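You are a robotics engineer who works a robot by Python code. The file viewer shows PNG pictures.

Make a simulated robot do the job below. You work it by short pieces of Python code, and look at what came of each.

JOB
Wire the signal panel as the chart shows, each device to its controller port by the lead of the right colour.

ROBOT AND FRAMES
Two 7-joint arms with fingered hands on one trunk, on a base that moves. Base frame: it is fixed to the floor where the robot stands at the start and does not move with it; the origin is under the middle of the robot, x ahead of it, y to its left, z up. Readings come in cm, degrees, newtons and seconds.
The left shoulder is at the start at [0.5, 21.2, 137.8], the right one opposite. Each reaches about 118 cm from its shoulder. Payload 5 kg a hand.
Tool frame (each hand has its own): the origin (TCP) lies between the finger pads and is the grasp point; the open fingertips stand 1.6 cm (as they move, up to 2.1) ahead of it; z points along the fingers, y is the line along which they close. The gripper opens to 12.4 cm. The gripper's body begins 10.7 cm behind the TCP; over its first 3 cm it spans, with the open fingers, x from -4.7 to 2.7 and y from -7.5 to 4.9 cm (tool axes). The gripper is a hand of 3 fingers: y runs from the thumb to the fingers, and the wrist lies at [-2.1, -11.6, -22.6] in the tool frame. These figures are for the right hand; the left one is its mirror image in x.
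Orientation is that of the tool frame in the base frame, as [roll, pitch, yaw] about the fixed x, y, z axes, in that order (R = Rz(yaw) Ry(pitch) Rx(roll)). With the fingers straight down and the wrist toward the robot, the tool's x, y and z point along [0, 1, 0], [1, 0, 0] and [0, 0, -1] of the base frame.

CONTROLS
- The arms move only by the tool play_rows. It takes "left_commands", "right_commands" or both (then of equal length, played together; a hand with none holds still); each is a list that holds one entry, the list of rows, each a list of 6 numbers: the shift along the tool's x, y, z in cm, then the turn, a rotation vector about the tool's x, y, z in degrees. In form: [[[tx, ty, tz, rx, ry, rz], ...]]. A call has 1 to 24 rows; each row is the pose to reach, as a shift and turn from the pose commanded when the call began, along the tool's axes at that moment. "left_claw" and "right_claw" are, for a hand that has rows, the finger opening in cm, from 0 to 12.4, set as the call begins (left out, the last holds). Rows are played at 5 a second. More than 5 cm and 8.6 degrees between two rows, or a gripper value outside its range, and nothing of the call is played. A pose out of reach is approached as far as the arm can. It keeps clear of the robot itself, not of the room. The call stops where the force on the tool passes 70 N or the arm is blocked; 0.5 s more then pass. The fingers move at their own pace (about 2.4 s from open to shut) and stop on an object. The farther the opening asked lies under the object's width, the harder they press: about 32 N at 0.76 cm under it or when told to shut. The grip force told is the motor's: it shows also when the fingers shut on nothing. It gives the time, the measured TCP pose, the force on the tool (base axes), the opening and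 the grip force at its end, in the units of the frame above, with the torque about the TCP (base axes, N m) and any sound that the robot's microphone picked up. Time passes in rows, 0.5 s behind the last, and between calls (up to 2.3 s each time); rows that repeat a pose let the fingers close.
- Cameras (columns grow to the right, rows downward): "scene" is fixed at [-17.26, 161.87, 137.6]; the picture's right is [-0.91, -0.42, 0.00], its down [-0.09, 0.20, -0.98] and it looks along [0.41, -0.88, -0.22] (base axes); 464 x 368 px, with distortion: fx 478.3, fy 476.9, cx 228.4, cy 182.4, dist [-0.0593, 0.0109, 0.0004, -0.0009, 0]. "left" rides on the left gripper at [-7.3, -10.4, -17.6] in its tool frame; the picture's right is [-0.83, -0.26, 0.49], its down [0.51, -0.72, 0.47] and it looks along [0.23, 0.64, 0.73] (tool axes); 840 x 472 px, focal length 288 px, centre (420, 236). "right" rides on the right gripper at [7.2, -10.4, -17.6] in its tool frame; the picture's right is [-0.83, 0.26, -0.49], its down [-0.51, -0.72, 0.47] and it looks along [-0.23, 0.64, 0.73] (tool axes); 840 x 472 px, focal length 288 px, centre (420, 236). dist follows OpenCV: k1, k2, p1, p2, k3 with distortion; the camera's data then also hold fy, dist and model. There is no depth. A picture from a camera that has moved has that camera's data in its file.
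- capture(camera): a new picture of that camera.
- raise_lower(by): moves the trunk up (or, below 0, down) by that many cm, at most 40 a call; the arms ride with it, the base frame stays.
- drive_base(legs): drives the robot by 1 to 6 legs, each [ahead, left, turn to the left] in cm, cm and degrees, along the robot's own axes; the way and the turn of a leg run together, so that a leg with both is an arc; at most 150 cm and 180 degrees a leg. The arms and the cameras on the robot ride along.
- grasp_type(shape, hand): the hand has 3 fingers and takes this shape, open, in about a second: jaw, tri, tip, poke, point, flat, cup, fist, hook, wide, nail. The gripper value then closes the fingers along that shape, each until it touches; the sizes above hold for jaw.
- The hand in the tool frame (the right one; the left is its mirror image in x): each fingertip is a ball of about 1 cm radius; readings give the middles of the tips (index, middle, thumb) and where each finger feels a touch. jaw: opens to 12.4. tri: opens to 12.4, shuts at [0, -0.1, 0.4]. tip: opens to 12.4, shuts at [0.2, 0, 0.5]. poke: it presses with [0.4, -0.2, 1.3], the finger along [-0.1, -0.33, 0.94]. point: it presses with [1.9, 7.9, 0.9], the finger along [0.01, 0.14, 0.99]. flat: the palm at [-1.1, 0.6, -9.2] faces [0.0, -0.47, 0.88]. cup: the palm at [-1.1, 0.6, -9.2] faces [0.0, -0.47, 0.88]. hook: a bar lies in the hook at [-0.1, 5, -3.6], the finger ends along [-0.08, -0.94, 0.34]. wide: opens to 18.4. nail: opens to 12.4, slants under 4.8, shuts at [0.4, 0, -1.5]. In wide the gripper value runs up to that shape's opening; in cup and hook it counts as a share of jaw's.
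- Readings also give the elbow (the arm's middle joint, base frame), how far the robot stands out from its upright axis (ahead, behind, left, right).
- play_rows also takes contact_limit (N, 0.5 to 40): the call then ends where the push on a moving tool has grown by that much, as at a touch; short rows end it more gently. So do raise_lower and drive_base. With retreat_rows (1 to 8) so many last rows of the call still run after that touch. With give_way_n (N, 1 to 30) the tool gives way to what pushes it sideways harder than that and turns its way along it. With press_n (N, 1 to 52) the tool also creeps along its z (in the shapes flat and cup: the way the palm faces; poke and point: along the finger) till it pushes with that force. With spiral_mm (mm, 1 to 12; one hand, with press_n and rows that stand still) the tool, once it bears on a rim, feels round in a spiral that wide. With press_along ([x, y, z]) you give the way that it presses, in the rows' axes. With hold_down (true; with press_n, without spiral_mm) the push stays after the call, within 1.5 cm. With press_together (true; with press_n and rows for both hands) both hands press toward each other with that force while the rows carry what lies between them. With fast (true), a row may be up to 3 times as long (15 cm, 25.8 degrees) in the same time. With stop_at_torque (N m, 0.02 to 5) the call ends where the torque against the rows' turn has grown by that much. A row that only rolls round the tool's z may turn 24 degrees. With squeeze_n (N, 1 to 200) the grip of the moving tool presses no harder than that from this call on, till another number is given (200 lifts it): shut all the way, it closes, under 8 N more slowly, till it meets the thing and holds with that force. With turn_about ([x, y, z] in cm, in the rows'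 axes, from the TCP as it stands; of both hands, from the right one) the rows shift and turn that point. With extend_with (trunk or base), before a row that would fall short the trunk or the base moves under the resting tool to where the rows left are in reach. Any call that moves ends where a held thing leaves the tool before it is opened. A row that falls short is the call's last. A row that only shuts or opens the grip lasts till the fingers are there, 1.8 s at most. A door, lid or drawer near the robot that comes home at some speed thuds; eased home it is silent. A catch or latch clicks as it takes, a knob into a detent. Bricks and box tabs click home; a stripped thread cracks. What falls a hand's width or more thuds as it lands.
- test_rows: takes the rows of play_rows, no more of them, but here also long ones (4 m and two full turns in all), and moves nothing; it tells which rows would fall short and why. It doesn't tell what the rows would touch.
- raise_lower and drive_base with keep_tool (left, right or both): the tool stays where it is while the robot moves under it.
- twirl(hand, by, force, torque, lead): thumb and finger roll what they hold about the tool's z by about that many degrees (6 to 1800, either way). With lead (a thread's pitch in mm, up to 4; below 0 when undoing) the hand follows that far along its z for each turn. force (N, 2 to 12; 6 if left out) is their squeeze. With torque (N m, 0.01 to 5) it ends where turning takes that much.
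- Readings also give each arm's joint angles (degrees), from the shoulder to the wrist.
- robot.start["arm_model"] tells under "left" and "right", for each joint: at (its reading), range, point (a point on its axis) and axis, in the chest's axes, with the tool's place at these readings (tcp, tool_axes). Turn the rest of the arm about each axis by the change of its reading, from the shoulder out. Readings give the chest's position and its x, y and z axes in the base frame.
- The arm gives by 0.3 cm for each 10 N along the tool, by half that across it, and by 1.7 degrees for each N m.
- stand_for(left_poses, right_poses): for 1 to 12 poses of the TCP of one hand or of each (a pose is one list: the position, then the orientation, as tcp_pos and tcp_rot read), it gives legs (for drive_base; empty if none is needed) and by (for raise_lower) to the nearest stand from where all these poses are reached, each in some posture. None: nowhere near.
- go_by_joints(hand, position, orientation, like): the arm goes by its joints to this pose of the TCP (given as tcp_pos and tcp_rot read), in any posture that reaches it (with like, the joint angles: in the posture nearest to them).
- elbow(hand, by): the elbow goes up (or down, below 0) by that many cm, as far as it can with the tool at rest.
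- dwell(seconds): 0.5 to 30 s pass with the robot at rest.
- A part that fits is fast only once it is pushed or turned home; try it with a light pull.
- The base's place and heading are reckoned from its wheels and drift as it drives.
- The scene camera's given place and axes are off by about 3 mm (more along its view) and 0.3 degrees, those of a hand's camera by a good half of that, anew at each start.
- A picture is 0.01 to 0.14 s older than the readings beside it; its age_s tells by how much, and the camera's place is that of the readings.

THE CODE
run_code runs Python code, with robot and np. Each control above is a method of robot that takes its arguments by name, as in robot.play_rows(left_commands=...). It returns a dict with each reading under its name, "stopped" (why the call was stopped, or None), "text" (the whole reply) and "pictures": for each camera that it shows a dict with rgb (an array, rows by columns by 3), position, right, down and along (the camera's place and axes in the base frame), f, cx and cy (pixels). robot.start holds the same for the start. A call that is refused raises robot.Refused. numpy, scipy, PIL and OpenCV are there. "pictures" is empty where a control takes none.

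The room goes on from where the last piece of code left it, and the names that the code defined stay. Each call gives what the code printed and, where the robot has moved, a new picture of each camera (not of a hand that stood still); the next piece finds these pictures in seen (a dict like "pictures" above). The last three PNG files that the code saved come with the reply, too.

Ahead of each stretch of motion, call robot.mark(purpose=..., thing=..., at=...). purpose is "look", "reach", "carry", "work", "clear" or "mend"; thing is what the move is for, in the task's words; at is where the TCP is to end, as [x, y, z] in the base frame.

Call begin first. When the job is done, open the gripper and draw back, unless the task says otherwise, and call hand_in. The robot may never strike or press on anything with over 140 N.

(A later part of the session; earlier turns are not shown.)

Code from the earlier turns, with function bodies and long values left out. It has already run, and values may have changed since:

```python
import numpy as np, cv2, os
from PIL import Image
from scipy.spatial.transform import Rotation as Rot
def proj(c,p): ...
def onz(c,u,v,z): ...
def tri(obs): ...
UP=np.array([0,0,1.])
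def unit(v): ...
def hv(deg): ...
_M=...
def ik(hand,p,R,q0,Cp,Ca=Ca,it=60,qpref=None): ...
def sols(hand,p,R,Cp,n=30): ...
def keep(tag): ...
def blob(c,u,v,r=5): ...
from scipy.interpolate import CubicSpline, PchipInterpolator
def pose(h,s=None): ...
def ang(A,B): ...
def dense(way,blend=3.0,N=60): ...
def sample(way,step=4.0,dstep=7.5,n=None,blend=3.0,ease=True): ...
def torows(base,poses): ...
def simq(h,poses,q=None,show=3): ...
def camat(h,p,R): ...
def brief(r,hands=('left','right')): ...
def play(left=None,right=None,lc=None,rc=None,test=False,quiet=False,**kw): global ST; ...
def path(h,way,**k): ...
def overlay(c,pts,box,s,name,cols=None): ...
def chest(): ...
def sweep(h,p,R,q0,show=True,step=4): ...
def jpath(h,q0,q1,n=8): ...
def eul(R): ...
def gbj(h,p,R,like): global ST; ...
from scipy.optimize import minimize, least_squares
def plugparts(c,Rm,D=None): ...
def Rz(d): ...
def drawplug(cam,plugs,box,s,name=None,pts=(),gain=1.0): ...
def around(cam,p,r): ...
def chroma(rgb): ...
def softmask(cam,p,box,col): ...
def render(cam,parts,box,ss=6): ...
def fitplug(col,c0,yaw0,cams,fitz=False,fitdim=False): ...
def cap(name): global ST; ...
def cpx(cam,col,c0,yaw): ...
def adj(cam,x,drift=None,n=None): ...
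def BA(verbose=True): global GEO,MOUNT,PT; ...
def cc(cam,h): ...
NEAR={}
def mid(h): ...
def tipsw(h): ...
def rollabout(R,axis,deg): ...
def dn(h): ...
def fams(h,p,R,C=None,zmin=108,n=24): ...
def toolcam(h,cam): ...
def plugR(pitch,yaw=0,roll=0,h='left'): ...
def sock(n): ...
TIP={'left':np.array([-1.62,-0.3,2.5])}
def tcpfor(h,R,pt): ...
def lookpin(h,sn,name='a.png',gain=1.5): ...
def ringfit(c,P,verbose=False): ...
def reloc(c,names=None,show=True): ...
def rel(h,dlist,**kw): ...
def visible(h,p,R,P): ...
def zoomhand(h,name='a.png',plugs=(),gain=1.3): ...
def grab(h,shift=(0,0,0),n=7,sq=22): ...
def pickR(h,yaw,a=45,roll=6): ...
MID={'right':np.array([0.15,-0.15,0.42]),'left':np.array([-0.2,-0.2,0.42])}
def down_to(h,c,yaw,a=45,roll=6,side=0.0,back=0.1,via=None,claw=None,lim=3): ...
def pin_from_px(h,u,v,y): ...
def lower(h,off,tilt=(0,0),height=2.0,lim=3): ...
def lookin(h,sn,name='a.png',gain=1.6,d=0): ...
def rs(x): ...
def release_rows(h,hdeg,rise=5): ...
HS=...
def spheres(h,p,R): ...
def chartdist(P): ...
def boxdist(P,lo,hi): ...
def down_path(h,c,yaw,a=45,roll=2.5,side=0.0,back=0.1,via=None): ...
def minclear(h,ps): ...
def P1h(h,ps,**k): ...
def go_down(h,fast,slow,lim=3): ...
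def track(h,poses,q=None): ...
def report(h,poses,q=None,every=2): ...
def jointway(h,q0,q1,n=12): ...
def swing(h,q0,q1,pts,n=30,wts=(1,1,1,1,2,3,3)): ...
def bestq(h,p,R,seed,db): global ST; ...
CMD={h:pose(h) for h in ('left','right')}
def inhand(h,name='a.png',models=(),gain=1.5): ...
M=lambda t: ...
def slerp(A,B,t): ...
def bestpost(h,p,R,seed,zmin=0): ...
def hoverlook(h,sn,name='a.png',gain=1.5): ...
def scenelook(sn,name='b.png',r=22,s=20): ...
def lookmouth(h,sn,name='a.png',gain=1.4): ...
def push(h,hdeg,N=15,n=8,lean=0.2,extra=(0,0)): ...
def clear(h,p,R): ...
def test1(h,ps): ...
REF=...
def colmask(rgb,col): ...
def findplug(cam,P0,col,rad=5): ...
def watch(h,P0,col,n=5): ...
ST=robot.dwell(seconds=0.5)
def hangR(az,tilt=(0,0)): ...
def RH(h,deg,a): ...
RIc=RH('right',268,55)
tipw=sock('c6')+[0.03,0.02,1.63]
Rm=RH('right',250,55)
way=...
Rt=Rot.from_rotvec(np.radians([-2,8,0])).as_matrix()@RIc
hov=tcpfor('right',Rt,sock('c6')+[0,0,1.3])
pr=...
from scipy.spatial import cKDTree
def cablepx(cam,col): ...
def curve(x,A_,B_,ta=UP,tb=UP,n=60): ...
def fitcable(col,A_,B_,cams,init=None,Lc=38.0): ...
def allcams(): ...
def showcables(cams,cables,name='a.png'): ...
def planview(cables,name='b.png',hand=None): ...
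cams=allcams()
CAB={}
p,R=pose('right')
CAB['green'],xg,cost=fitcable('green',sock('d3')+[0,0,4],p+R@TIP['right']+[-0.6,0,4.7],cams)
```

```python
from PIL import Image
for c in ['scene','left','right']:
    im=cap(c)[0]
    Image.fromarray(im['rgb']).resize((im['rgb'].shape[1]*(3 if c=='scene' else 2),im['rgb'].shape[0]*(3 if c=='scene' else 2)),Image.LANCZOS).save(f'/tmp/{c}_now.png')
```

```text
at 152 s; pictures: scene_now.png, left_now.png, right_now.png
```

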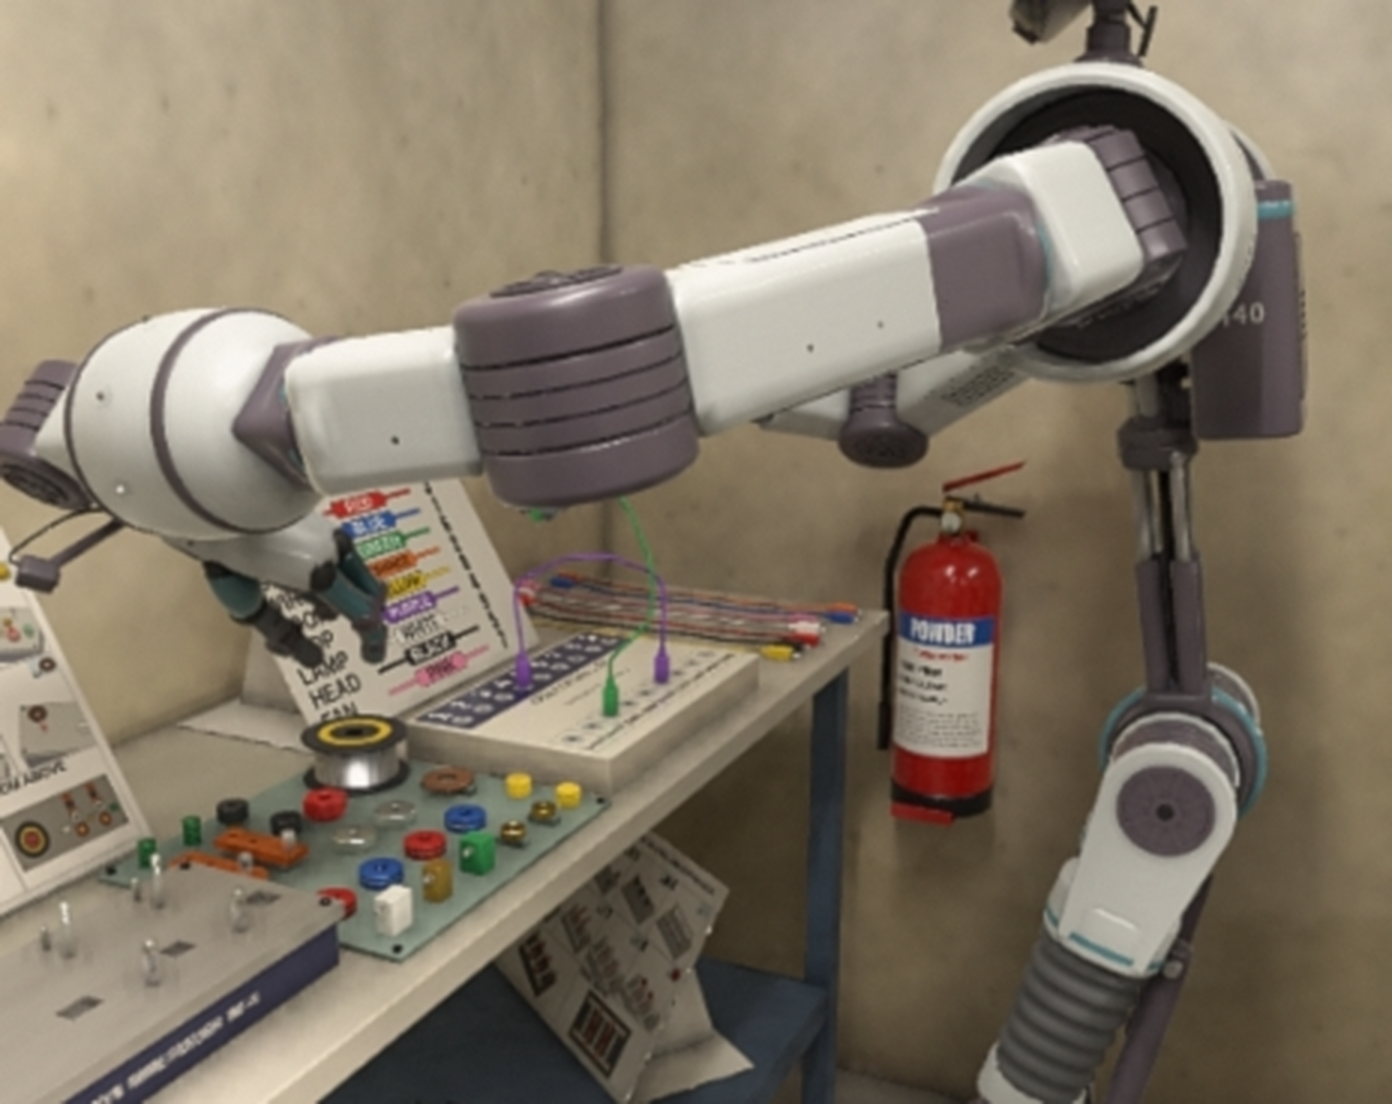

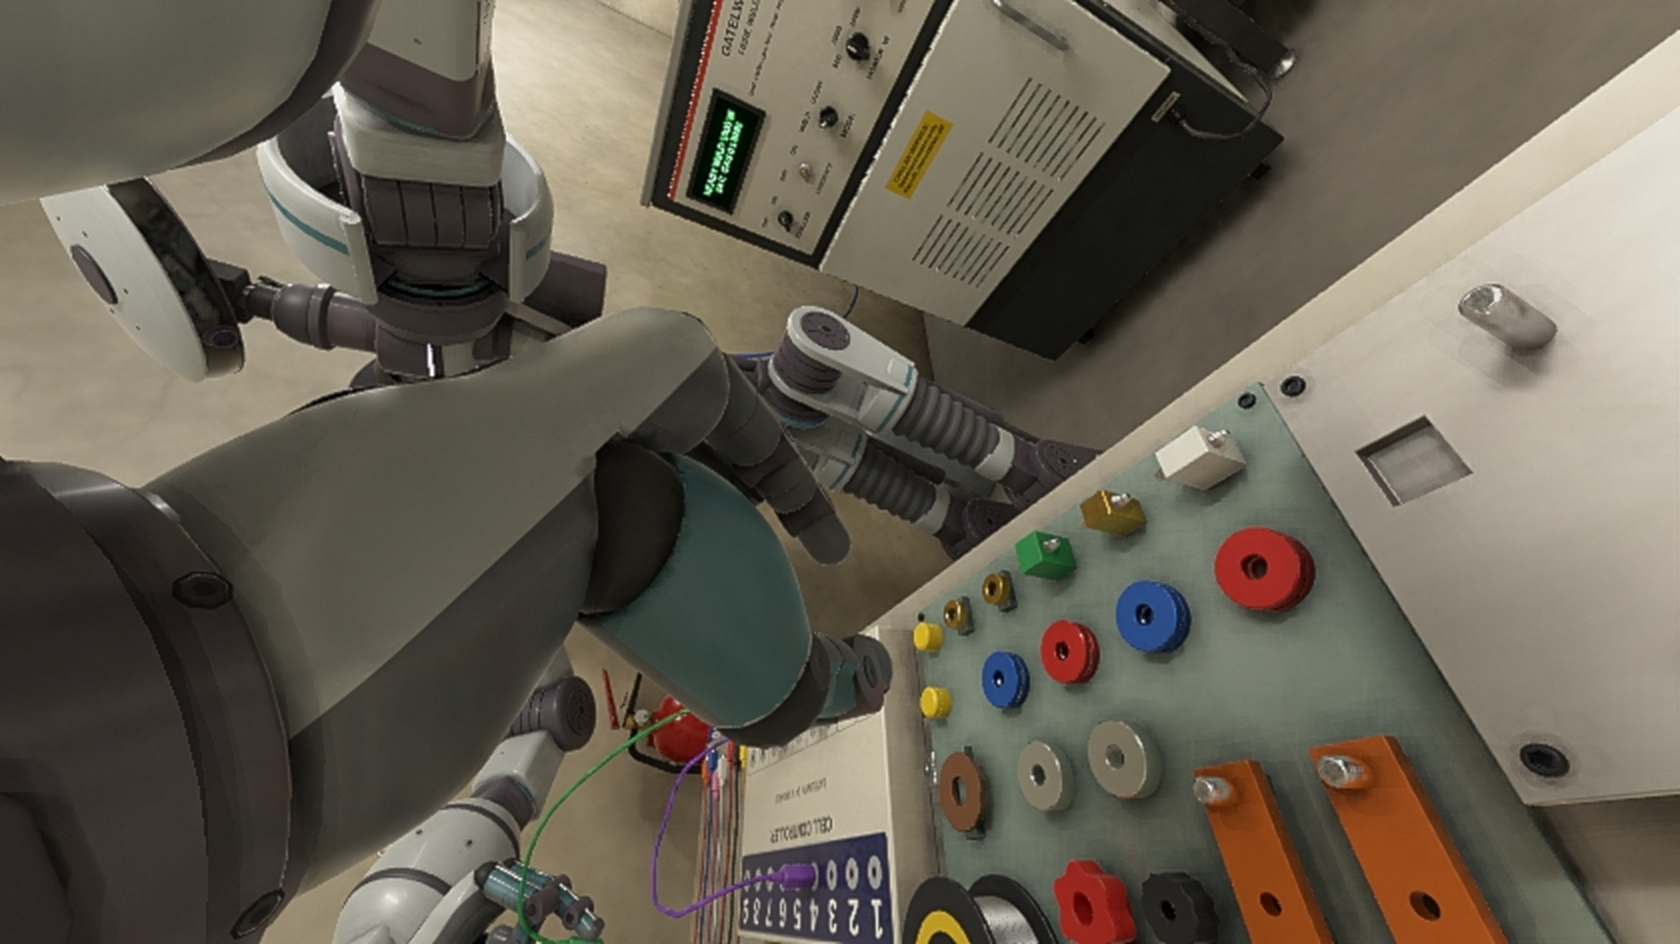

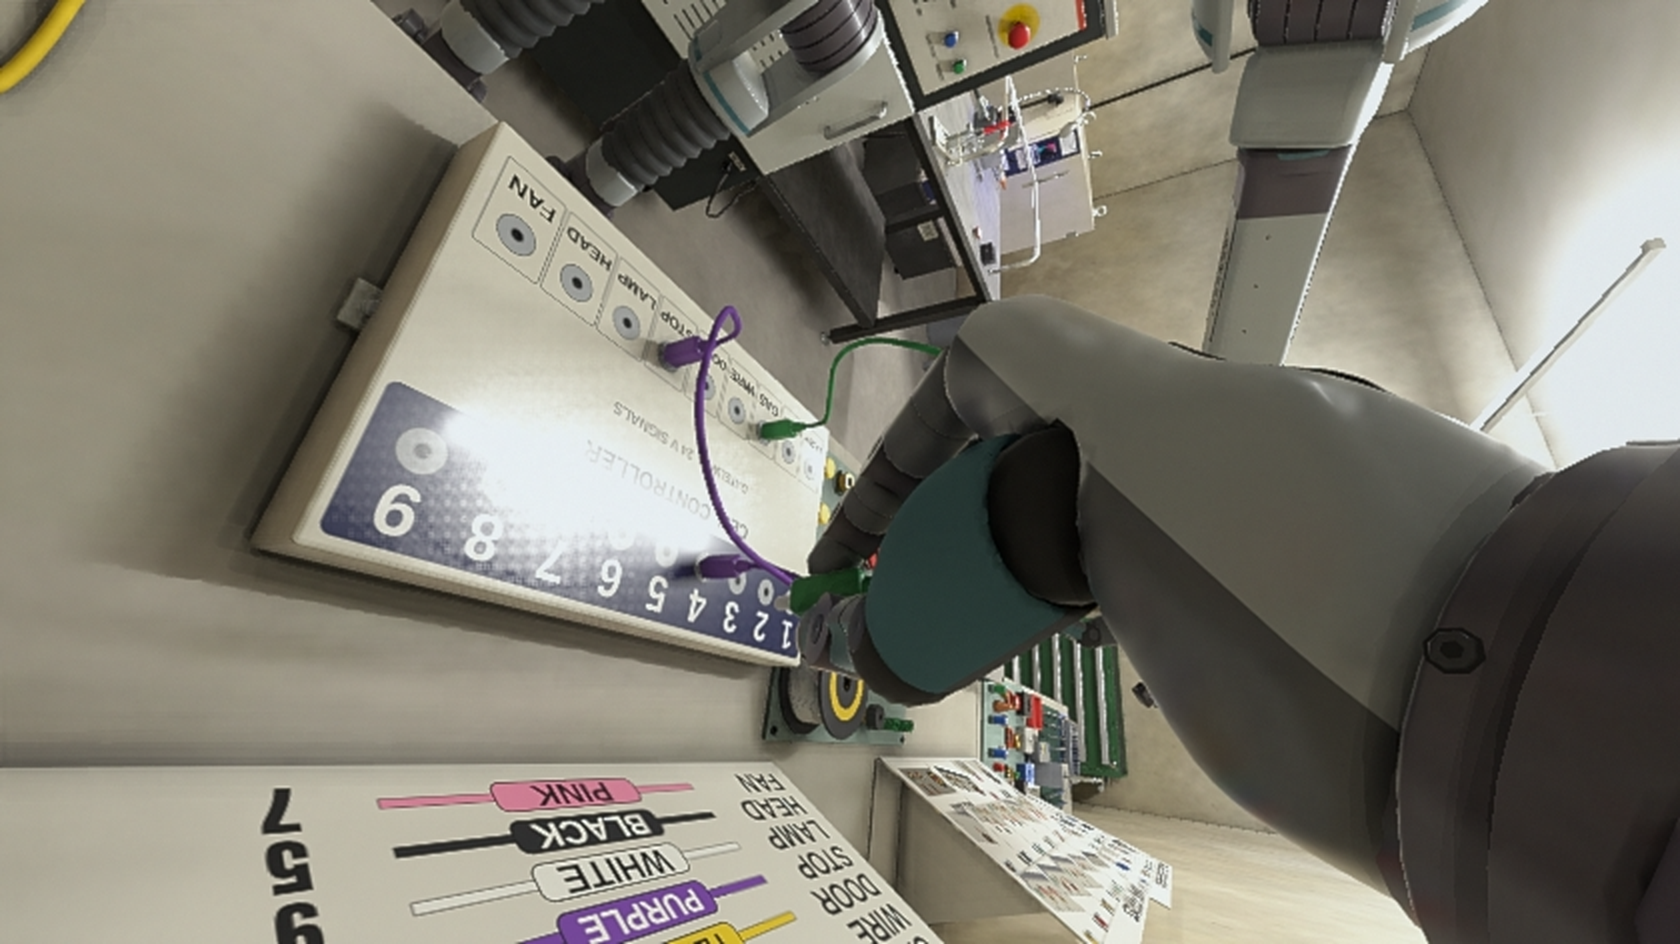

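```python
print({k:(type(v),np.shape(v) if not isinstance(v,tuple) else len(v)) for k,v in CAB.items()})
np.set_printoptions(precision=2,suppress=True,linewidth=170)
print(CAB['purple'][::3])
planview(CAB,'b.png')
print(pose('right'), hov, Rt)
```

```text
{'purple': (<class 'numpy.ndarray'>, (60, 3)), 'green': (<class 'numpy.ndarray'>, (60, 3))}
[[ 47.66  31.37  94.  ]
 [ 47.74  30.87  95.8 ]
 [ 48.04  29.67  97.27]
 [ 48.67  28.2   98.32]
 [ 49.69  26.77  99.04]
 [ 51.06  25.61  99.61]
 [ 52.75  24.86 100.2 ]
 [ 54.62  24.5  100.74]
 [ 56.55  24.46 101.14]
 [ 58.41  24.79 101.34]
 [ 60.03  25.62 101.3 ]
 [ 61.3   26.99 101.05]
 [ 62.14  28.72 100.81]
 [ 62.49  30.58 100.78]
 [ 62.46  32.45 100.81]
 [ 62.21  34.3  100.57]
 [ 61.87  36.    99.85]
 [ 61.41  37.41  98.68]
 [ 60.81  38.36  97.11]
 [ 60.3   38.84  95.28]]
(array([ 64.27,  26.98, 107.19]), array([[-0.28, -0.94,  0.2 ],
       [-0.77,  0.34,  0.54],
       [-0.58,  0.  , -0.82]])) [60.09 30.9  94.09] [[-0.11 -0.99 -0.1 ]
 [-0.84  0.04  0.54]
 [-0.54  0.14 -0.83]]
at 152 s; pictures: b.png
```

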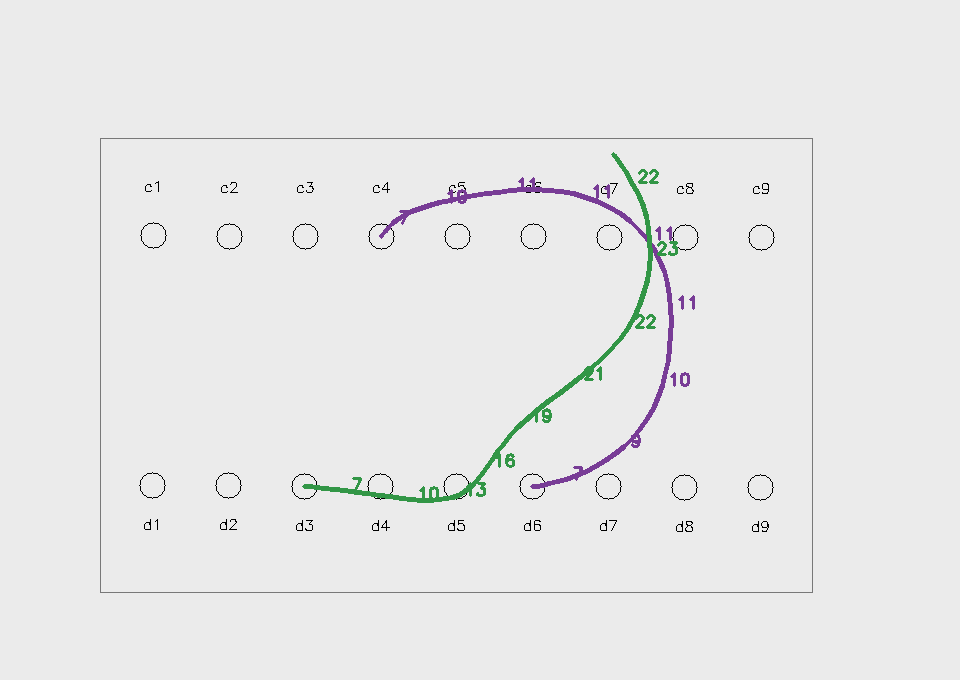

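```python
h='right'
p0,R0=CMD[h]
Rm=Rot.from_rotvec(np.radians([-2,8,0])).as_matrix()@RH('right',260,55)
ps=path(h,[((62.5,22.0,104.5),Rm),((61.2,21.5,97.0),Rt),((60.3,26.0,94.8),Rt),(hov,Rt)],step=2.8,blend=3.0)
tr=report(h,ps); print(test1(h,ps),len(ps))
```

```text
0 ok [ 64.  26. 106.] [  60.   31.  -47.   88.  107.  -99. -121.] dq 3 E [ 37. -13. 114.] W [ 72.  12. 126.]
2 ok [ 62.  22. 104.] [  60.   31.  -49.   83.  111. -108. -128.] dq 4 E [ 37. -13. 114.] W [ 75.  10. 122.]
4 ok [62. 22. 99.] [  59.   30.  -51.   79.  109. -111. -136.] dq 4 E [ 37. -12. 113.] W [ 75.  10. 117.]
6 ok [61. 25. 95.] [  57.   27.  -53.   78.  107. -109. -138.] dq 2 E [ 37. -10. 111.] W [ 74.  14. 114.]
8 ok [60. 30. 94.] [  57.   24.  -54.   77.  105. -107. -136.] dq 2 E [ 38.  -7. 110.] W [ 74.  19. 113.]
9 ok [60. 31. 94.] [  57.   23.  -54.   77.  105. -106. -136.] dq 1 E [ 38.  -6. 110.] W [ 74.  20. 112.]
{'chart': (5.4, 22, 8), 'wall': (12.5, 22, 4), 'panel': (2.2, 0, 9), 'table': (6.1, 0, 9)}
every row is in reach 10
at 152 s; pictures: scene
```

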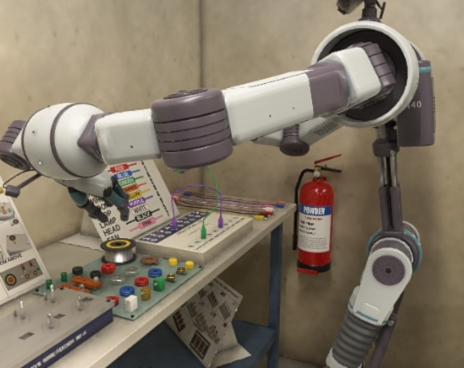

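```python
robot.mark(purpose='carry',thing='green lead plug to controller port 6',at=[float(x) for x in hov])
r=P1h(h,ps)
cam,c=hoverlook(h,'c6','a.png'); cs,b=scenelook('c6','b.png',r=40,s=12)
Image.fromarray(cam['rgb']).resize((1680,944),Image.LANCZOS).save('c.png')
```

```text
right err [-0.03  0.04  0.25] 0.3
t 154.8 stopped: None
right p [60.06, 30.94, 94.34] rot [170.5, 32.1, -97.4] F [0.7, 0.1, 1.0] w 0.36 g 20.1 q [61.2, 25.0, -61.7, 77.1, 110.1, -101.9, -136.5] elb [39.48, -7.62, 112.82]
  | right_touch: [[0.26, 0.55, 0.43], -, [-0.14, -0.81, 0.35]]
  | right joints allow a turn about the tool's z of: [120.0, -40.0]
  | stops so far: 1
reloc [('c1', [-0.02, -0.2]), ('c2', [-0.02, -0.2]), ('c7', [-0.02, -0.2]), ('c8', [-0.0, -0.19]), ('c9', [-0.0, -0.18]), ('d5', [-0.05, -0.17]), ('d7', [-0.02, -0.18]), ('d8', [-0.01, -0.18]), ('d9', [0.01, -0.14])] [ 0.02  0.17  0.07 -0.05 -0.09  0.01] 0.31267751086673456
at 155 s; pictures: scene, right, a.png, b.png, c.png
```

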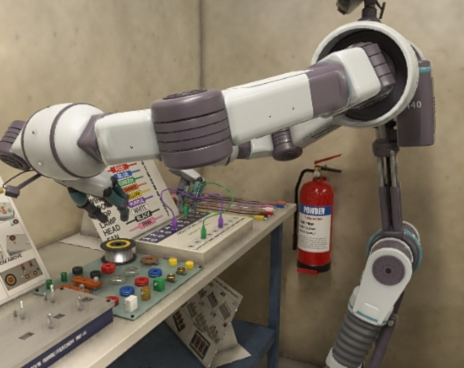

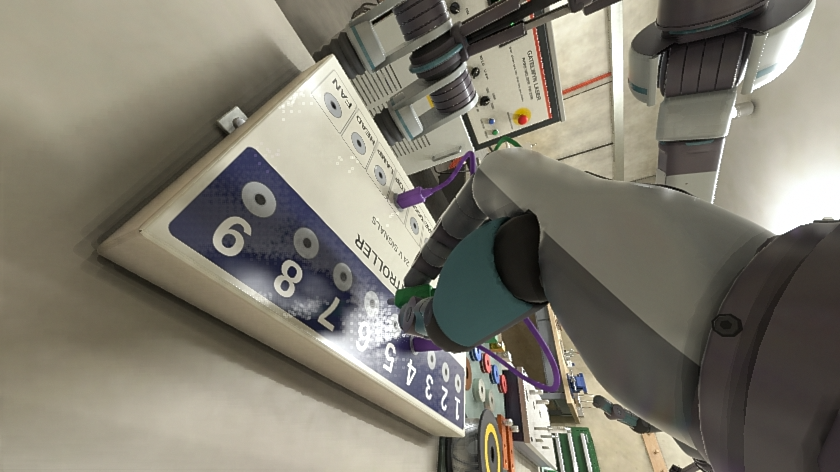

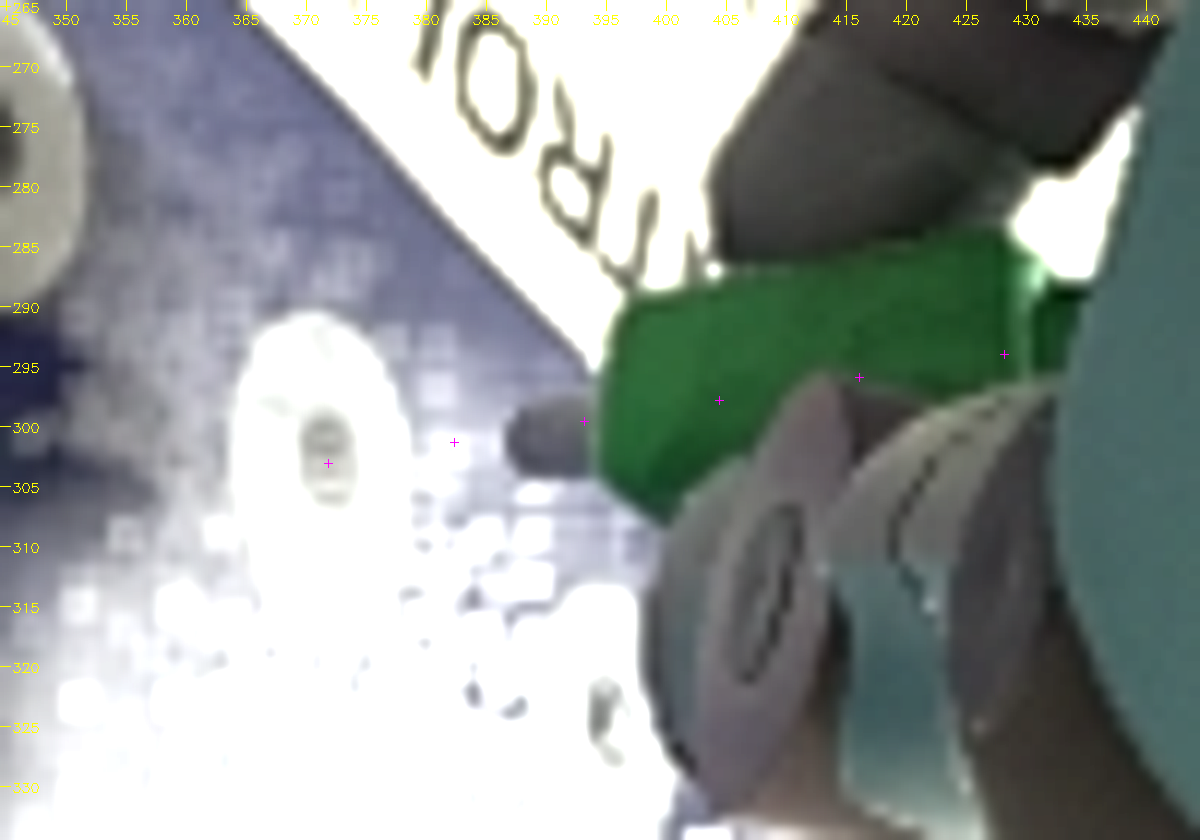

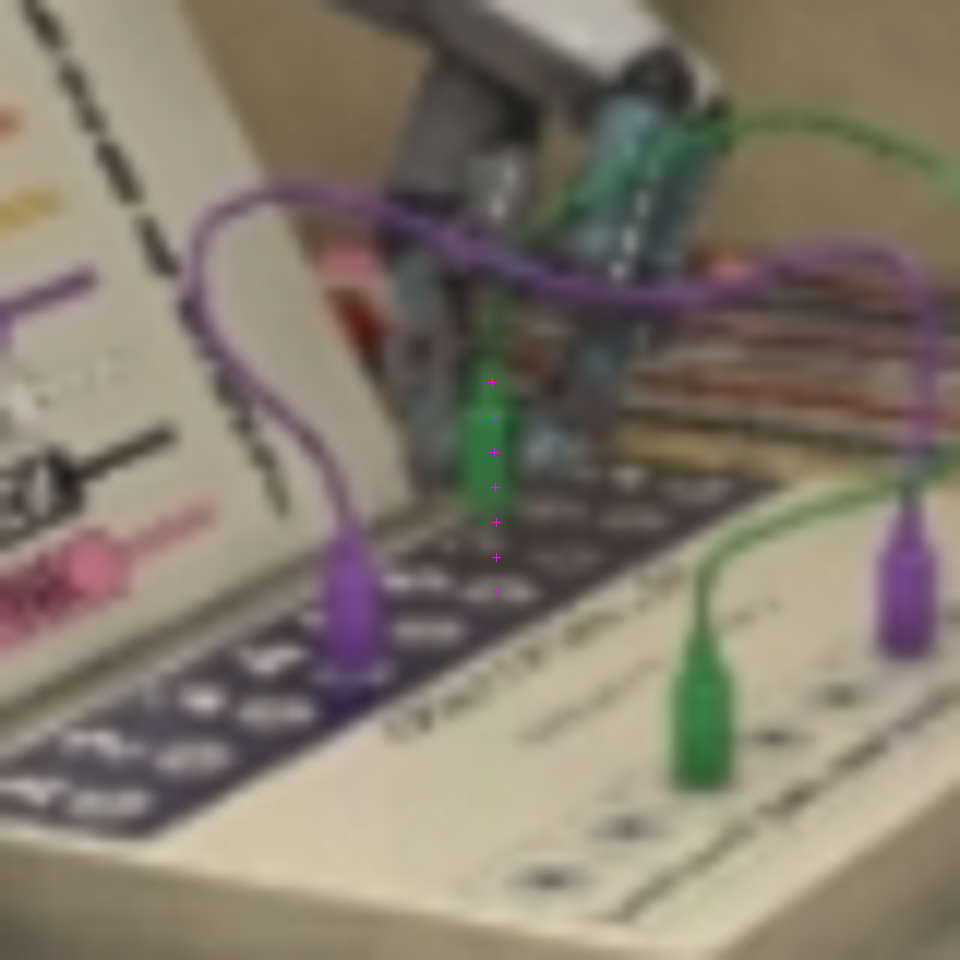

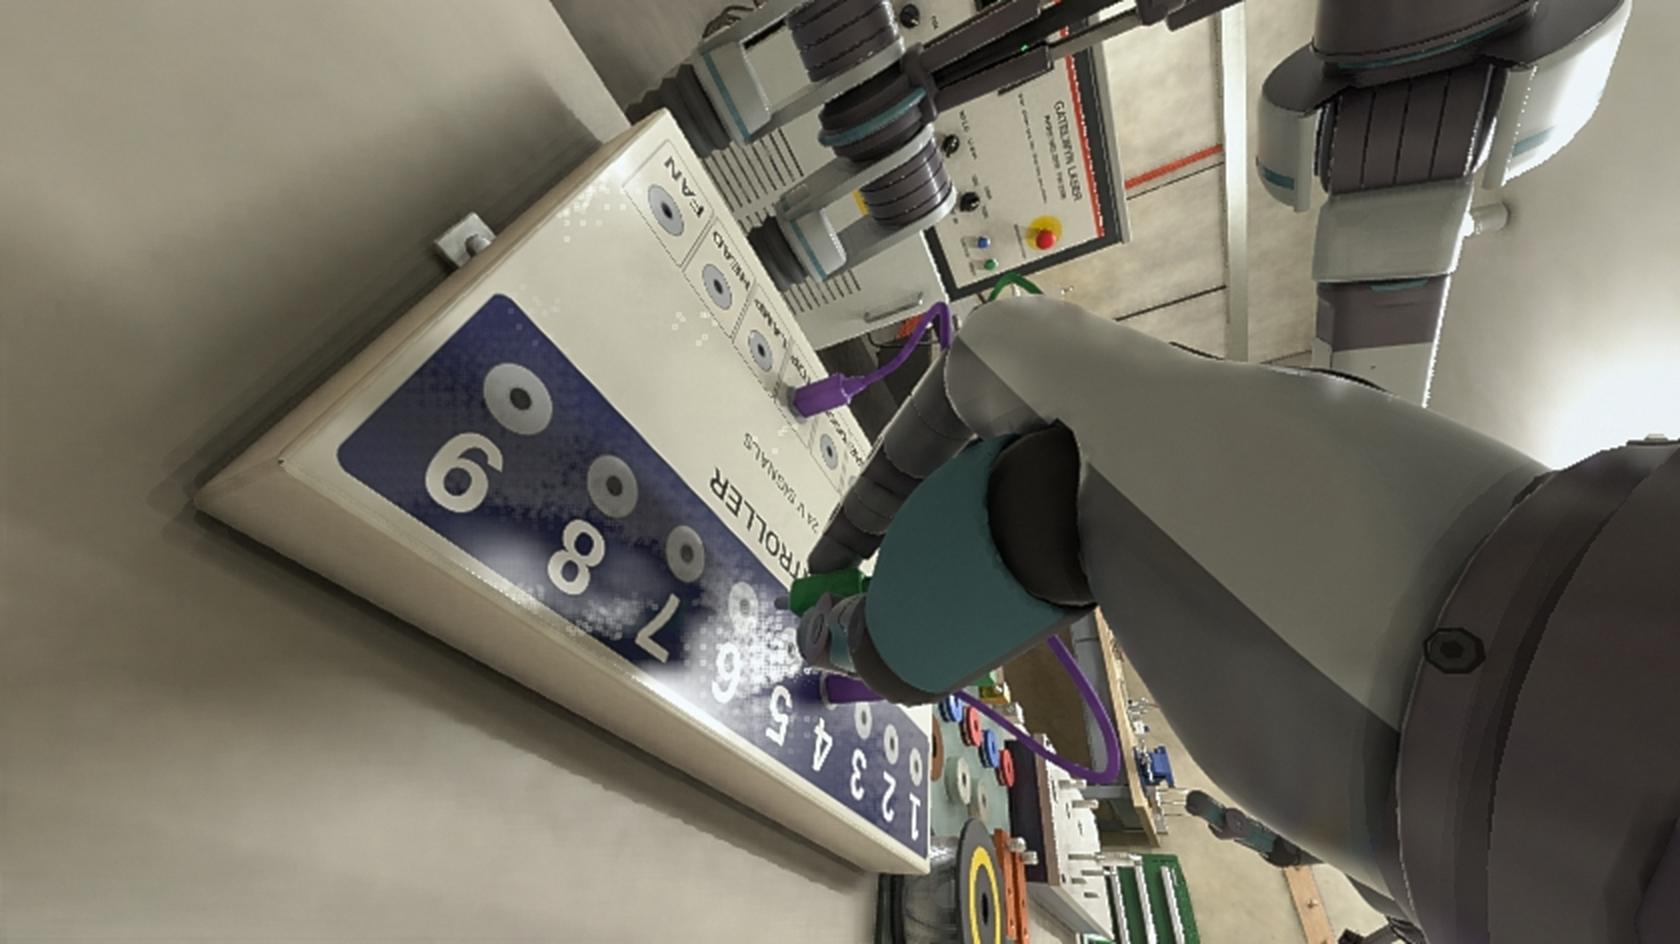

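```python
cl=reloc(cc(cap('left')[0],'left'),show=True)
bl=around(cl,sock('c6')+[0,0,3],20)
overlay(cl,[sock('c6')+[0,0,z] for z in range(7)],bl,20,'a.png')
P,e=tri([(c,387.5,300.9),(cs,b[0]+(490+0.5)/12-0.5,b[1]+(538+0.5)/12-0.5)]); print(P-sock('c6'),e)
p,R=pose(h); print(p+R@TIP[h]-sock('c6'))
for z in (1.2,1.4,1.6): print(z,onz(c,387.0,300.9,90+z)-sock('c6'))
```

```text
reloc [('c1', [-0.01, -0.3]), ('c2', [-0.01, -0.32]), ('c3', [-0.03, -0.34]), ('d9', [-0.15, -0.59])] [-0.02  0.02 -0.07  0.08  0.    0.04] 0.08709051878634
[ 0.12 -0.03  1.53] [0.06, 0.06]
[-0.03  0.03  1.55]
1.2 [-0.19  0.31  1.2 ]
1.4 [-0.01  0.05  1.4 ]
1.6 [ 0.17 -0.21  1.6 ]
at 155 s; pictures: a.png
```

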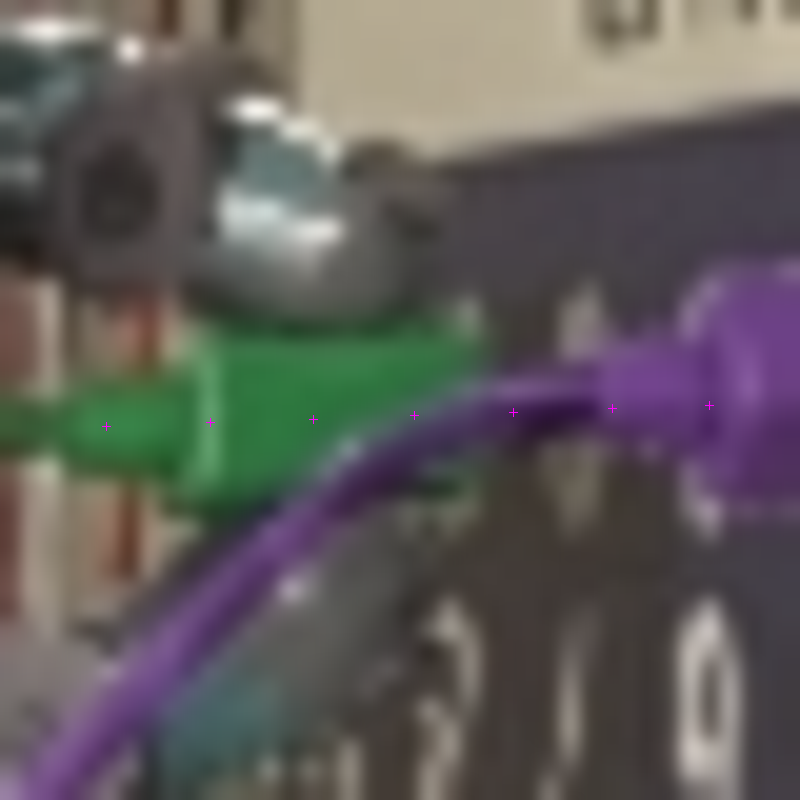

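```python
robot.mark(purpose='work',thing='green lead plug into controller port 6',at=[60.1,30.9,92.1])
CMD[h]=(pose(h)[0],CMD[h][1])
r=lower(h,(0.0,0.04),(0,0),1.42)
c2=lookin(h,'c6','a.png',gain=1.2,d=0.5)
```

```text
right err [0.03 0.06 0.55] 0.3
t 156.7 stopped: stopped in row 7 (right hand): the force on the tool changed by as much as was asked; the commanded pose now lies on the row's line, as far along as the tool got
right p [60.09, 30.96, 92.47] rot [170.5, 32.1, -97.4] F [-0.4, 0.1, -2.4] w 0.35 g 20.4 q [60.3, 24.7, -61.8, 76.0, 109.0, -101.6, -138.0] elb [39.41, -7.41, 112.09]
  | right_touch: [[0.17, 0.6, 0.52], -, [-0.09, -0.85, 0.43]]
  | right joints allow a turn about the tool's z of: [120.0, -40.0]
  | stops so far: 1
  | stopped in row 7 (right hand): the force on the tool changed by as much as was asked; the commanded pose now lies on the row's line, as far along as the tool got
sank 1.8700000000000045
at 157 s; pictures: scene, right, a.png
```

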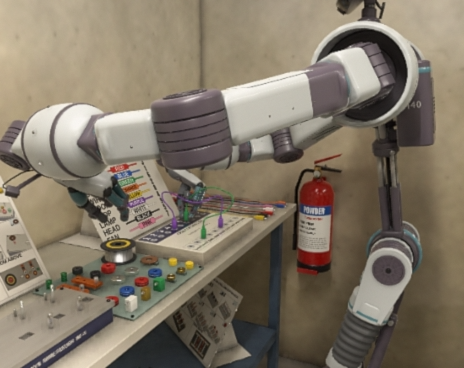

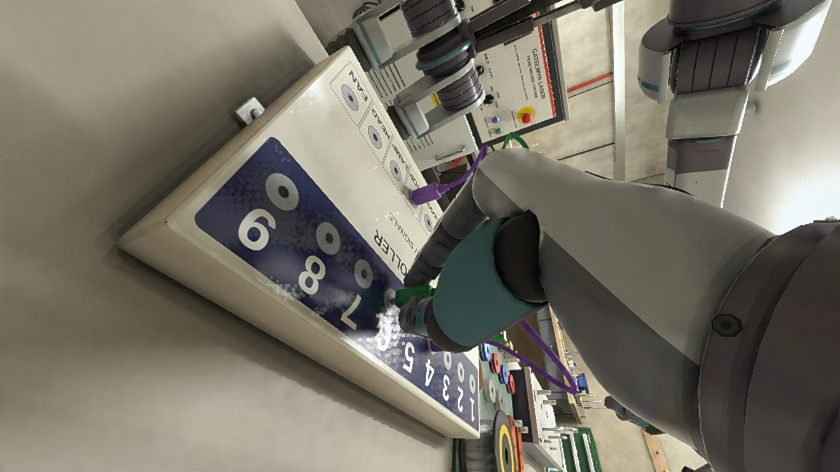

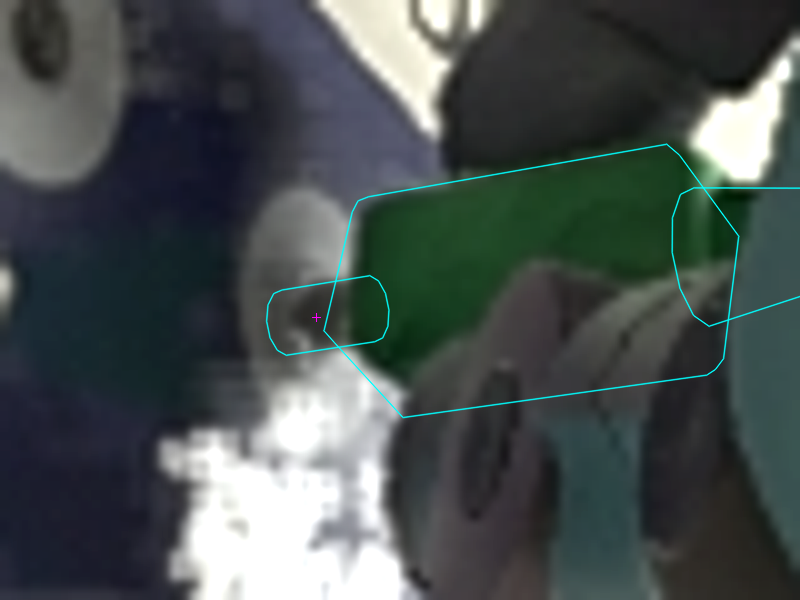

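```python
r=push(h,268,N=17,lean=0.1,n=7)
c2=lookin(h,'c6','a.png',gain=1.2,d=0.0)
```

```text
right err [-0.03 -0.2  -0.75] 0.18
t 158.5 stopped: None
right p [60.06, 30.86, 91.72] rot [170.5, 32.2, -97.3] F [-1.1, -3.7, 14.6] w 0.35 g 20.2 q [59.8, 24.2, -61.8, 74.9, 108.5, -101.6, -139.2] elb [38.85, -7.0, 111.71]
  | left_mean force: [-0.13, 0.2, -0.02]
  | right_mean force: [-1.75, -1.81, 11.87]
  | right_touch: [[0.07, 0.57, 0.46], -, [-0.2, -0.75, 0.23]]
  | right joints allow a turn about the tool's z of: [120.0, -40.0]
  | heard: snap
  | stops so far: 1
SNAP [[0.36, 1.25, 0.66], [-1.2, -0.24, -7.26], [-0.42, -1.42, 0.33]]
at 158 s; pictures: scene, right, a.png
```

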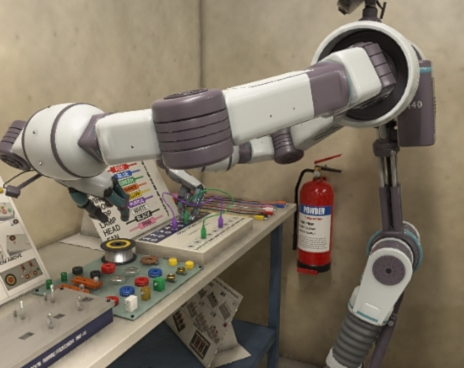

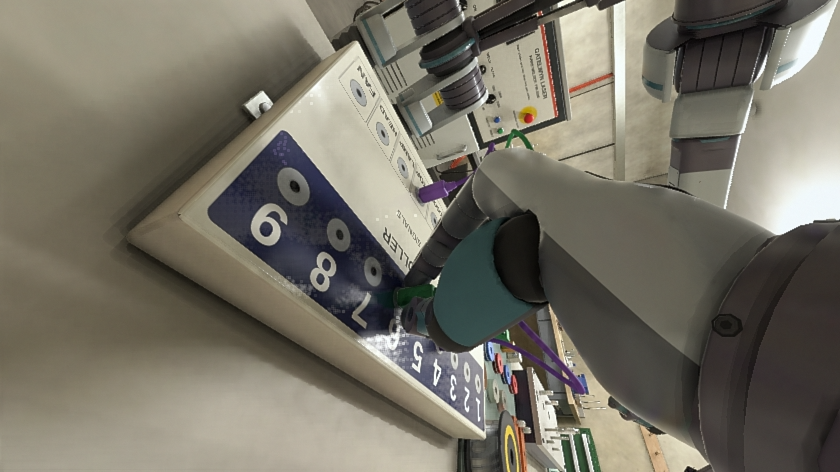

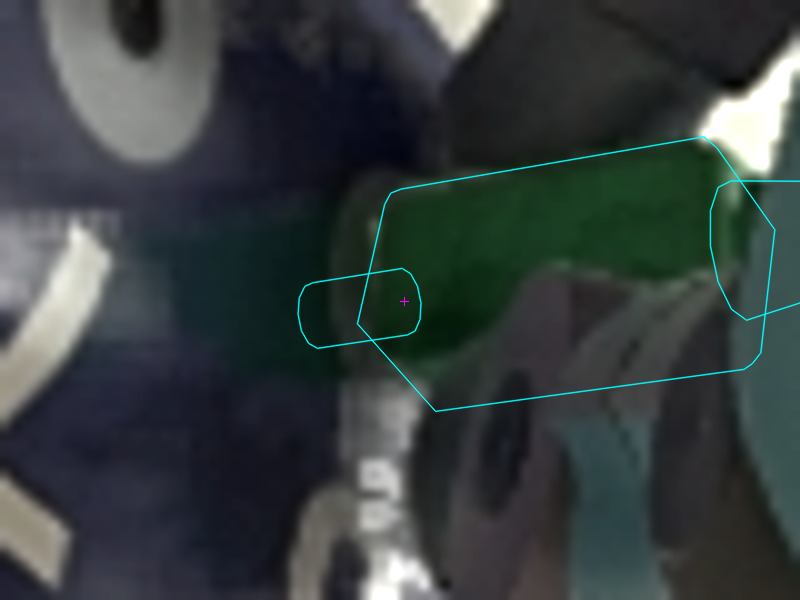

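```python
print(_M['right']['rg'])
print(HS)
print(chest(), PT['far_yellow'], NEAR)
Rf=pickR('right',15,45,2.5); gf=np.array([87.0,5.9,87.3])-Rf@MID['right']
print(clear('right',gf,Rf))
for seed in ([60,20,-50,60,100,-30,130],[50,10,-20,50,0,-30,100],[50,10,-20,50,60,-50,100]):
    print(seed); sweep('right',gf,Rf,np.array(seed,float))
```

```text
[[ -66.  170.]
 [ -23.  147.]
 [-147.  147.]
 [   2.  144.]
 [-164.  164.]
 [-115.  115.]
 [-172.  172.]]
[[  0.    -2.4    0.4    1.25]
 [  0.    -3.4   -1.9    1.4 ]
 [  0.    -3.8   -3.5    1.2 ]
 [  0.    -4.1   -5.1    1.5 ]
 [  0.    -4.3   -8.5    2.  ]
 [  0.    -4.5  -12.     2.3 ]
 [  0.2    2.3    0.5    1.25]
 [  0.3    3.45  -1.2    1.3 ]
 [  0.6    4.6   -3.8    1.3 ]
 [  0.8    4.5   -6.5    1.4 ]
 [  0.8    4.    -9.     1.8 ]
 [ -1.4    5.9   -3.3    1.3 ]
 [ -1.4    3.9   -3.4    1.1 ]
 [ -1.4    1.9   -3.5    1.2 ]
 [ -1.3   -0.4   -5.7    1.  ]
 [ -1.6    4.8   -6.5    1.4 ]
 [ -1.8    4.    -9.     1.8 ]
 [  0.3    1.   -11.     2.4 ]
 [ -2.3    1.   -11.     2.4 ]
 [  0.3   -2.   -13.     2.4 ]
 [ -2.3   -2.   -13.     2.4 ]
 [ -2.    -7.   -16.5    4.2 ]
 [ -2.1  -11.6  -22.6    5.5 ]
 [  7.4  -11.   -18.3    2.2 ]
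 [  3.5   -9.   -17.5    1.  ]]
(array([  0.39,  31.03, 137.96]), array([[ 0.99,  0.  ,  0.12],
       [-0.  ,  1.  , -0.  ],
       [-0.12,  0.  ,  0.99]])) [86.98  5.89 86.83] {'green': (array([46.58,  9.15, 86.6 ]), np.float64(181.37617407722962)), 'yellow': (array([44.19,  6.02, 86.6 ]), np.float64(180.73415734569417)), 'black': (array([44.21,  2.21, 86.6 ]), np.float64(179.2941922394017)), 'red': (array([43.38, -0.89, 86.6 ]), np.float64(178.17426878893653)), 'white': (array([44.92, -5.86, 86.6 ]), np.float64(182.672771558601)), 'pink': (array([46.57, -8.75, 86.6 ]), np.float64(182.44741367929186)), 'blue': (array([ 42.79, -12.54,  86.6 ]), np.float64(182.3208573704794)), 'orange': (array([ 43.66, -16.29,  86.6 ]), np.float64(183.39387378810324)), 'purple': (array([44.05, 13.6 , 86.65]), 180)}
{'chart': (3.6, 23), 'wall': (4.0, 6), 'panel': (8.3, 22), 'table': (-0.1, 6)}
[60, 20, -50, 60, 100, -30, 130]
[  77.   37. -104.   83.   17.  -68.  169.] [ 40. -16. 123.]
[ 66.  38. -87.  83.  10. -70. 159.] [ 37. -17. 117.]
[ 55.  36. -69.  83.   3. -71. 149.] [ 33. -16. 112.]
[ 46.  31. -52.  83.  -4. -71. 139.] [ 30. -13. 106.]
[ 38.  24. -36.  83. -12. -70. 127.] [ 27.  -8. 101.]
[ 32.  14. -21.  83. -20. -66. 115.] [25. -1. 97.]
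[ 29.   3.  -7.  83. -28. -61. 102.] [24.  7. 95.]
[ 29.  -8.   7.  83. -34. -55.  90.] [23. 16. 95.]
[ 32. -19.  22.  83. -39. -48.  77.] [25. 24. 98.]
[50, 10, -20, 50, 0, -30, 100]
[  80.   36. -109.   83.   18.  -67.  172.] [ 41. -16. 125.]
[ 69.  38. -91.  83.  12. -70. 162.] [ 37. -17. 119.]
[ 58.  37. -74.  83.   5. -71. 152.] [ 34. -16. 113.]
[ 48.  33. -57.  83.  -2. -71. 142.] [ 31. -14. 107.]
[ 39.  26. -40.  83. -10. -70. 130.] [ 28.  -9. 102.]
[ 33.  17. -25.  83. -18. -67. 118.] [25. -3. 98.]
[ 30.   6. -10.  83. -26. -63. 106.] [24.  5. 95.]
[ 29.  -5.   4.  83. -33. -57.  93.] [23. 14. 95.]
[ 31. -16.  18.  83. -38. -50.  81.] [24. 22. 97.]
[50, 10, -20, 50, 60, -50, 100]
[  77.   37. -103.   83.   16.  -68.  169.] [ 40. -16. 123.]
[ 66.  38. -86.  83.  10. -70. 159.] [ 36. -17. 117.]
[ 55.  36. -69.  83.   3. -71. 149.] [ 33. -16. 111.]
[ 45.  31. -52.  83.  -4. -71. 138.] [ 30. -13. 106.]
[ 37.  24. -36.  83. -12. -70. 127.] [ 27.  -8. 101.]
[ 32.  14. -21.  83. -20. -66. 114.] [25. -1. 97.]
[ 29.   3.  -6.  83. -28. -61. 102.] [24.  8. 95.]
[ 29.  -9.   8.  83. -34. -55.  89.] [24. 16. 95.]
[ 32. -19.  22.  83. -39. -47.  77.] [25. 24. 98.]
at 158 s; pictures: none, as the robot has not moved
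```

```python
def resamp(poses,step=4.0,dstep=8.0,n=None,blend=0.0): return sample(poses,step=step,dstep=dstep,n=n,blend=blend)
h='right'
def release(h,back,rise=5,hold=2):
    p,R=pose(h); F=np.array(ST[h+'_wrist_force']); CMD[h]=(p-0.045*F,R); return [(p,R)]*hold,(p,R)
p,R=pose(h); q0=np.array(ST[h+'_joint angles'],float)
pre=gf-4.0*hv(15)+[0,0,4.5]
p1=p+[0.6,-6,6]
q1=track(h,sample([(p,R),(p1,R)]))[-1]['q']
C,A=chest(); qf,ok=ik(h,pre,Rf,[55,36,-69,83,3,-71,149],C,A); print(qf,ok)
sw=swing(h,q1,qf,[p1,(64,13,104),(74,4,102),pre],n=40)
ps=sample([(p,R)]+sw,step=4.0,dstep=8.2,blend=1.5)
print(len(ps)); tr=report(h,ps,every=3)
print(visible(h,pre,Rf,PT['far_yellow']))
```

```text
[ 54.85  41.46 -67.71  93.78   4.91 -76.98 148.56] True
39
0 ok [60. 29. 93.] [  60.   26.  -61.   76.  109. -103. -139.] dq 2 E [ 39.  -8. 112.] W [ 74.  19. 111.]
3 ok [61. 23. 98.] [  64.   32.  -61.   82.  110. -104. -125.] dq 8 E [ 39. -13. 116.] W [ 74.  14. 119.]
6 ok [ 62.  20. 100.] [  68.   35.  -63.   88.  103. -100. -102.] dq 8 E [ 39. -15. 119.] W [ 72.  14. 123.]
9 ok [ 63.  18. 102.] [ 70.  37. -65.  92.  97. -96. -79.] dq 8 E [ 39. -17. 121.] W [ 70.  14. 126.]
12 ok [ 64.  15. 103.] [ 72.  40. -66.  95.  89. -93. -56.] dq 8 E [ 38. -18. 122.] W [ 69.  13. 128.]
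15 ok [ 65.  13. 103.] [ 73.  42. -67.  97.  81. -91. -34.] dq 7 E [ 37. -20. 123.] W [ 68.  12. 129.]
18 ok [ 67.  11. 103.] [ 73.  43. -67.  97.  73. -89. -12.] dq 7 E [ 37. -21. 124.] W [ 68.  11. 129.]
21 ok [ 69.   9. 103.] [ 72.  44. -66.  98.  64. -88.  10.] dq 7 E [ 36. -21. 124.] W [ 68.   9. 128.]
24 ok [ 71.   6. 103.] [ 70.  46. -65.  99.  54. -87.  32.] dq 7 E [ 35. -22. 123.] W [ 67.   8. 128.]
27 ok [ 74.   5. 102.] [ 66.  47. -63. 100.  43. -86.  55.] dq 8 E [ 33. -23. 121.] W [ 66.   7. 126.]
30 ok [76.  4. 99.] [ 61.  46. -60. 101.  31. -85.  78.] dq 8 E [ 32. -23. 118.] W [ 65.   7. 122.]
33 ok [79.  4. 96.] [ 54.  44. -57. 100.  18. -83. 102.] dq 8 E [ 30. -21. 114.] W [ 64.   8. 116.]
36 ok [81.  5. 93.] [ 47.  39. -53.  96.   5. -80. 126.] dq 8 E [ 29. -18. 109.] W [ 63.  10. 110.]
38 ok [83.  5. 92.] [ 44.  36. -51.  94.  -2. -77. 138.] dq 4 E [ 28. -16. 107.] W [ 63.  11. 107.]
{'chart': (4.8, 22, 0), 'wall': (7.9, 6, 38), 'panel': (1.2, 0, 0), 'table': (4.4, 6, 38)}
(array([389., 322.]), 1)
at 158 s; pictures: none, as the robot has not moved
```

```python
for bk in (2,4,6):
  for sd in (0,1.5,3):
    for z in (2.5,3.5,5):
        pp=gf-bk*hv(15)+sd*hv(105)+[0,0,z]
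        print(bk,sd,z,visible(h,pp,Rf,PT['far_yellow']),visible(h,pp,Rf,PT['far_yellow']-[1.4,0,0])[1],clear(h,pp,Rf)['chart'])
```

```text
2 0 2.5 (array([403., 315.]), -4) -13 (4.7, 4)
2 0 3.5 (array([406., 320.]), -10) -19 (4.7, 4)
2 0 5 (array([411., 328.]), -18) -18 (4.8, 4)
2 1.5 2.5 (array([408., 299.]), 10) 1 (3.3, 4)
2 1.5 3.5 (array([411., 305.]), 4) -5 (3.3, 4)
2 1.5 5 (array([416., 313.]), -5) -14 (3.5, 4)
2 3 2.5 (array([413., 284.]), -2) 0 (1.9, 4)
2 3 3.5 (array([416., 290.]), 3) -1 (2.0, 4)
2 3 5 (array([420., 299.]), 7) -7 (2.0, 3)
4 0 2.5 (array([382., 312.]), 9) -4 (5.3, 3)
4 0 3.5 (array([386., 317.]), 4) -8 (5.2, 3)
4 0 5 (array([391., 325.]), -1) -13 (5.2, 3)
4 1.5 2.5 (array([388., 297.]), 18) 10 (3.8, 3)
4 1.5 3.5 (array([391., 302.]), 12) 3 (3.8, 3)
4 1.5 5 (array([396., 310.]), 3) -5 (3.7, 3)
4 3 2.5 (array([393., 283.]), 15) 4 (2.3, 3)
4 3 3.5 (array([396., 288.]), 12) 8 (2.3, 3)
4 3 5 (array([401., 296.]), 14) 7 (2.3, 3)
6 0 2.5 (array([362., 309.]), 29) 16 (5.7, 3)
6 0 3.5 (array([366., 315.]), 24) 12 (5.7, 3)
6 0 5 (array([372., 322.]), 18) 6 (5.8, 3)
6 1.5 2.5 (array([368., 295.]), 30) 18 (4.3, 3)
6 1.5 3.5 (array([372., 300.]), 23) 12 (4.4, 3)
6 1.5 5 (array([378., 308.]), 14) 2 (4.5, 1)
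6 3 2.5 (array([374., 281.]), 34) 23 (2.9, 3)
6 3 3.5 (array([378., 286.]), 30) 20 (3.0, 2)
6 3 5 (array([383., 294.]), 22) 14 (3.0, 1)
at 158 s; pictures: none, as the robot has not moved
```

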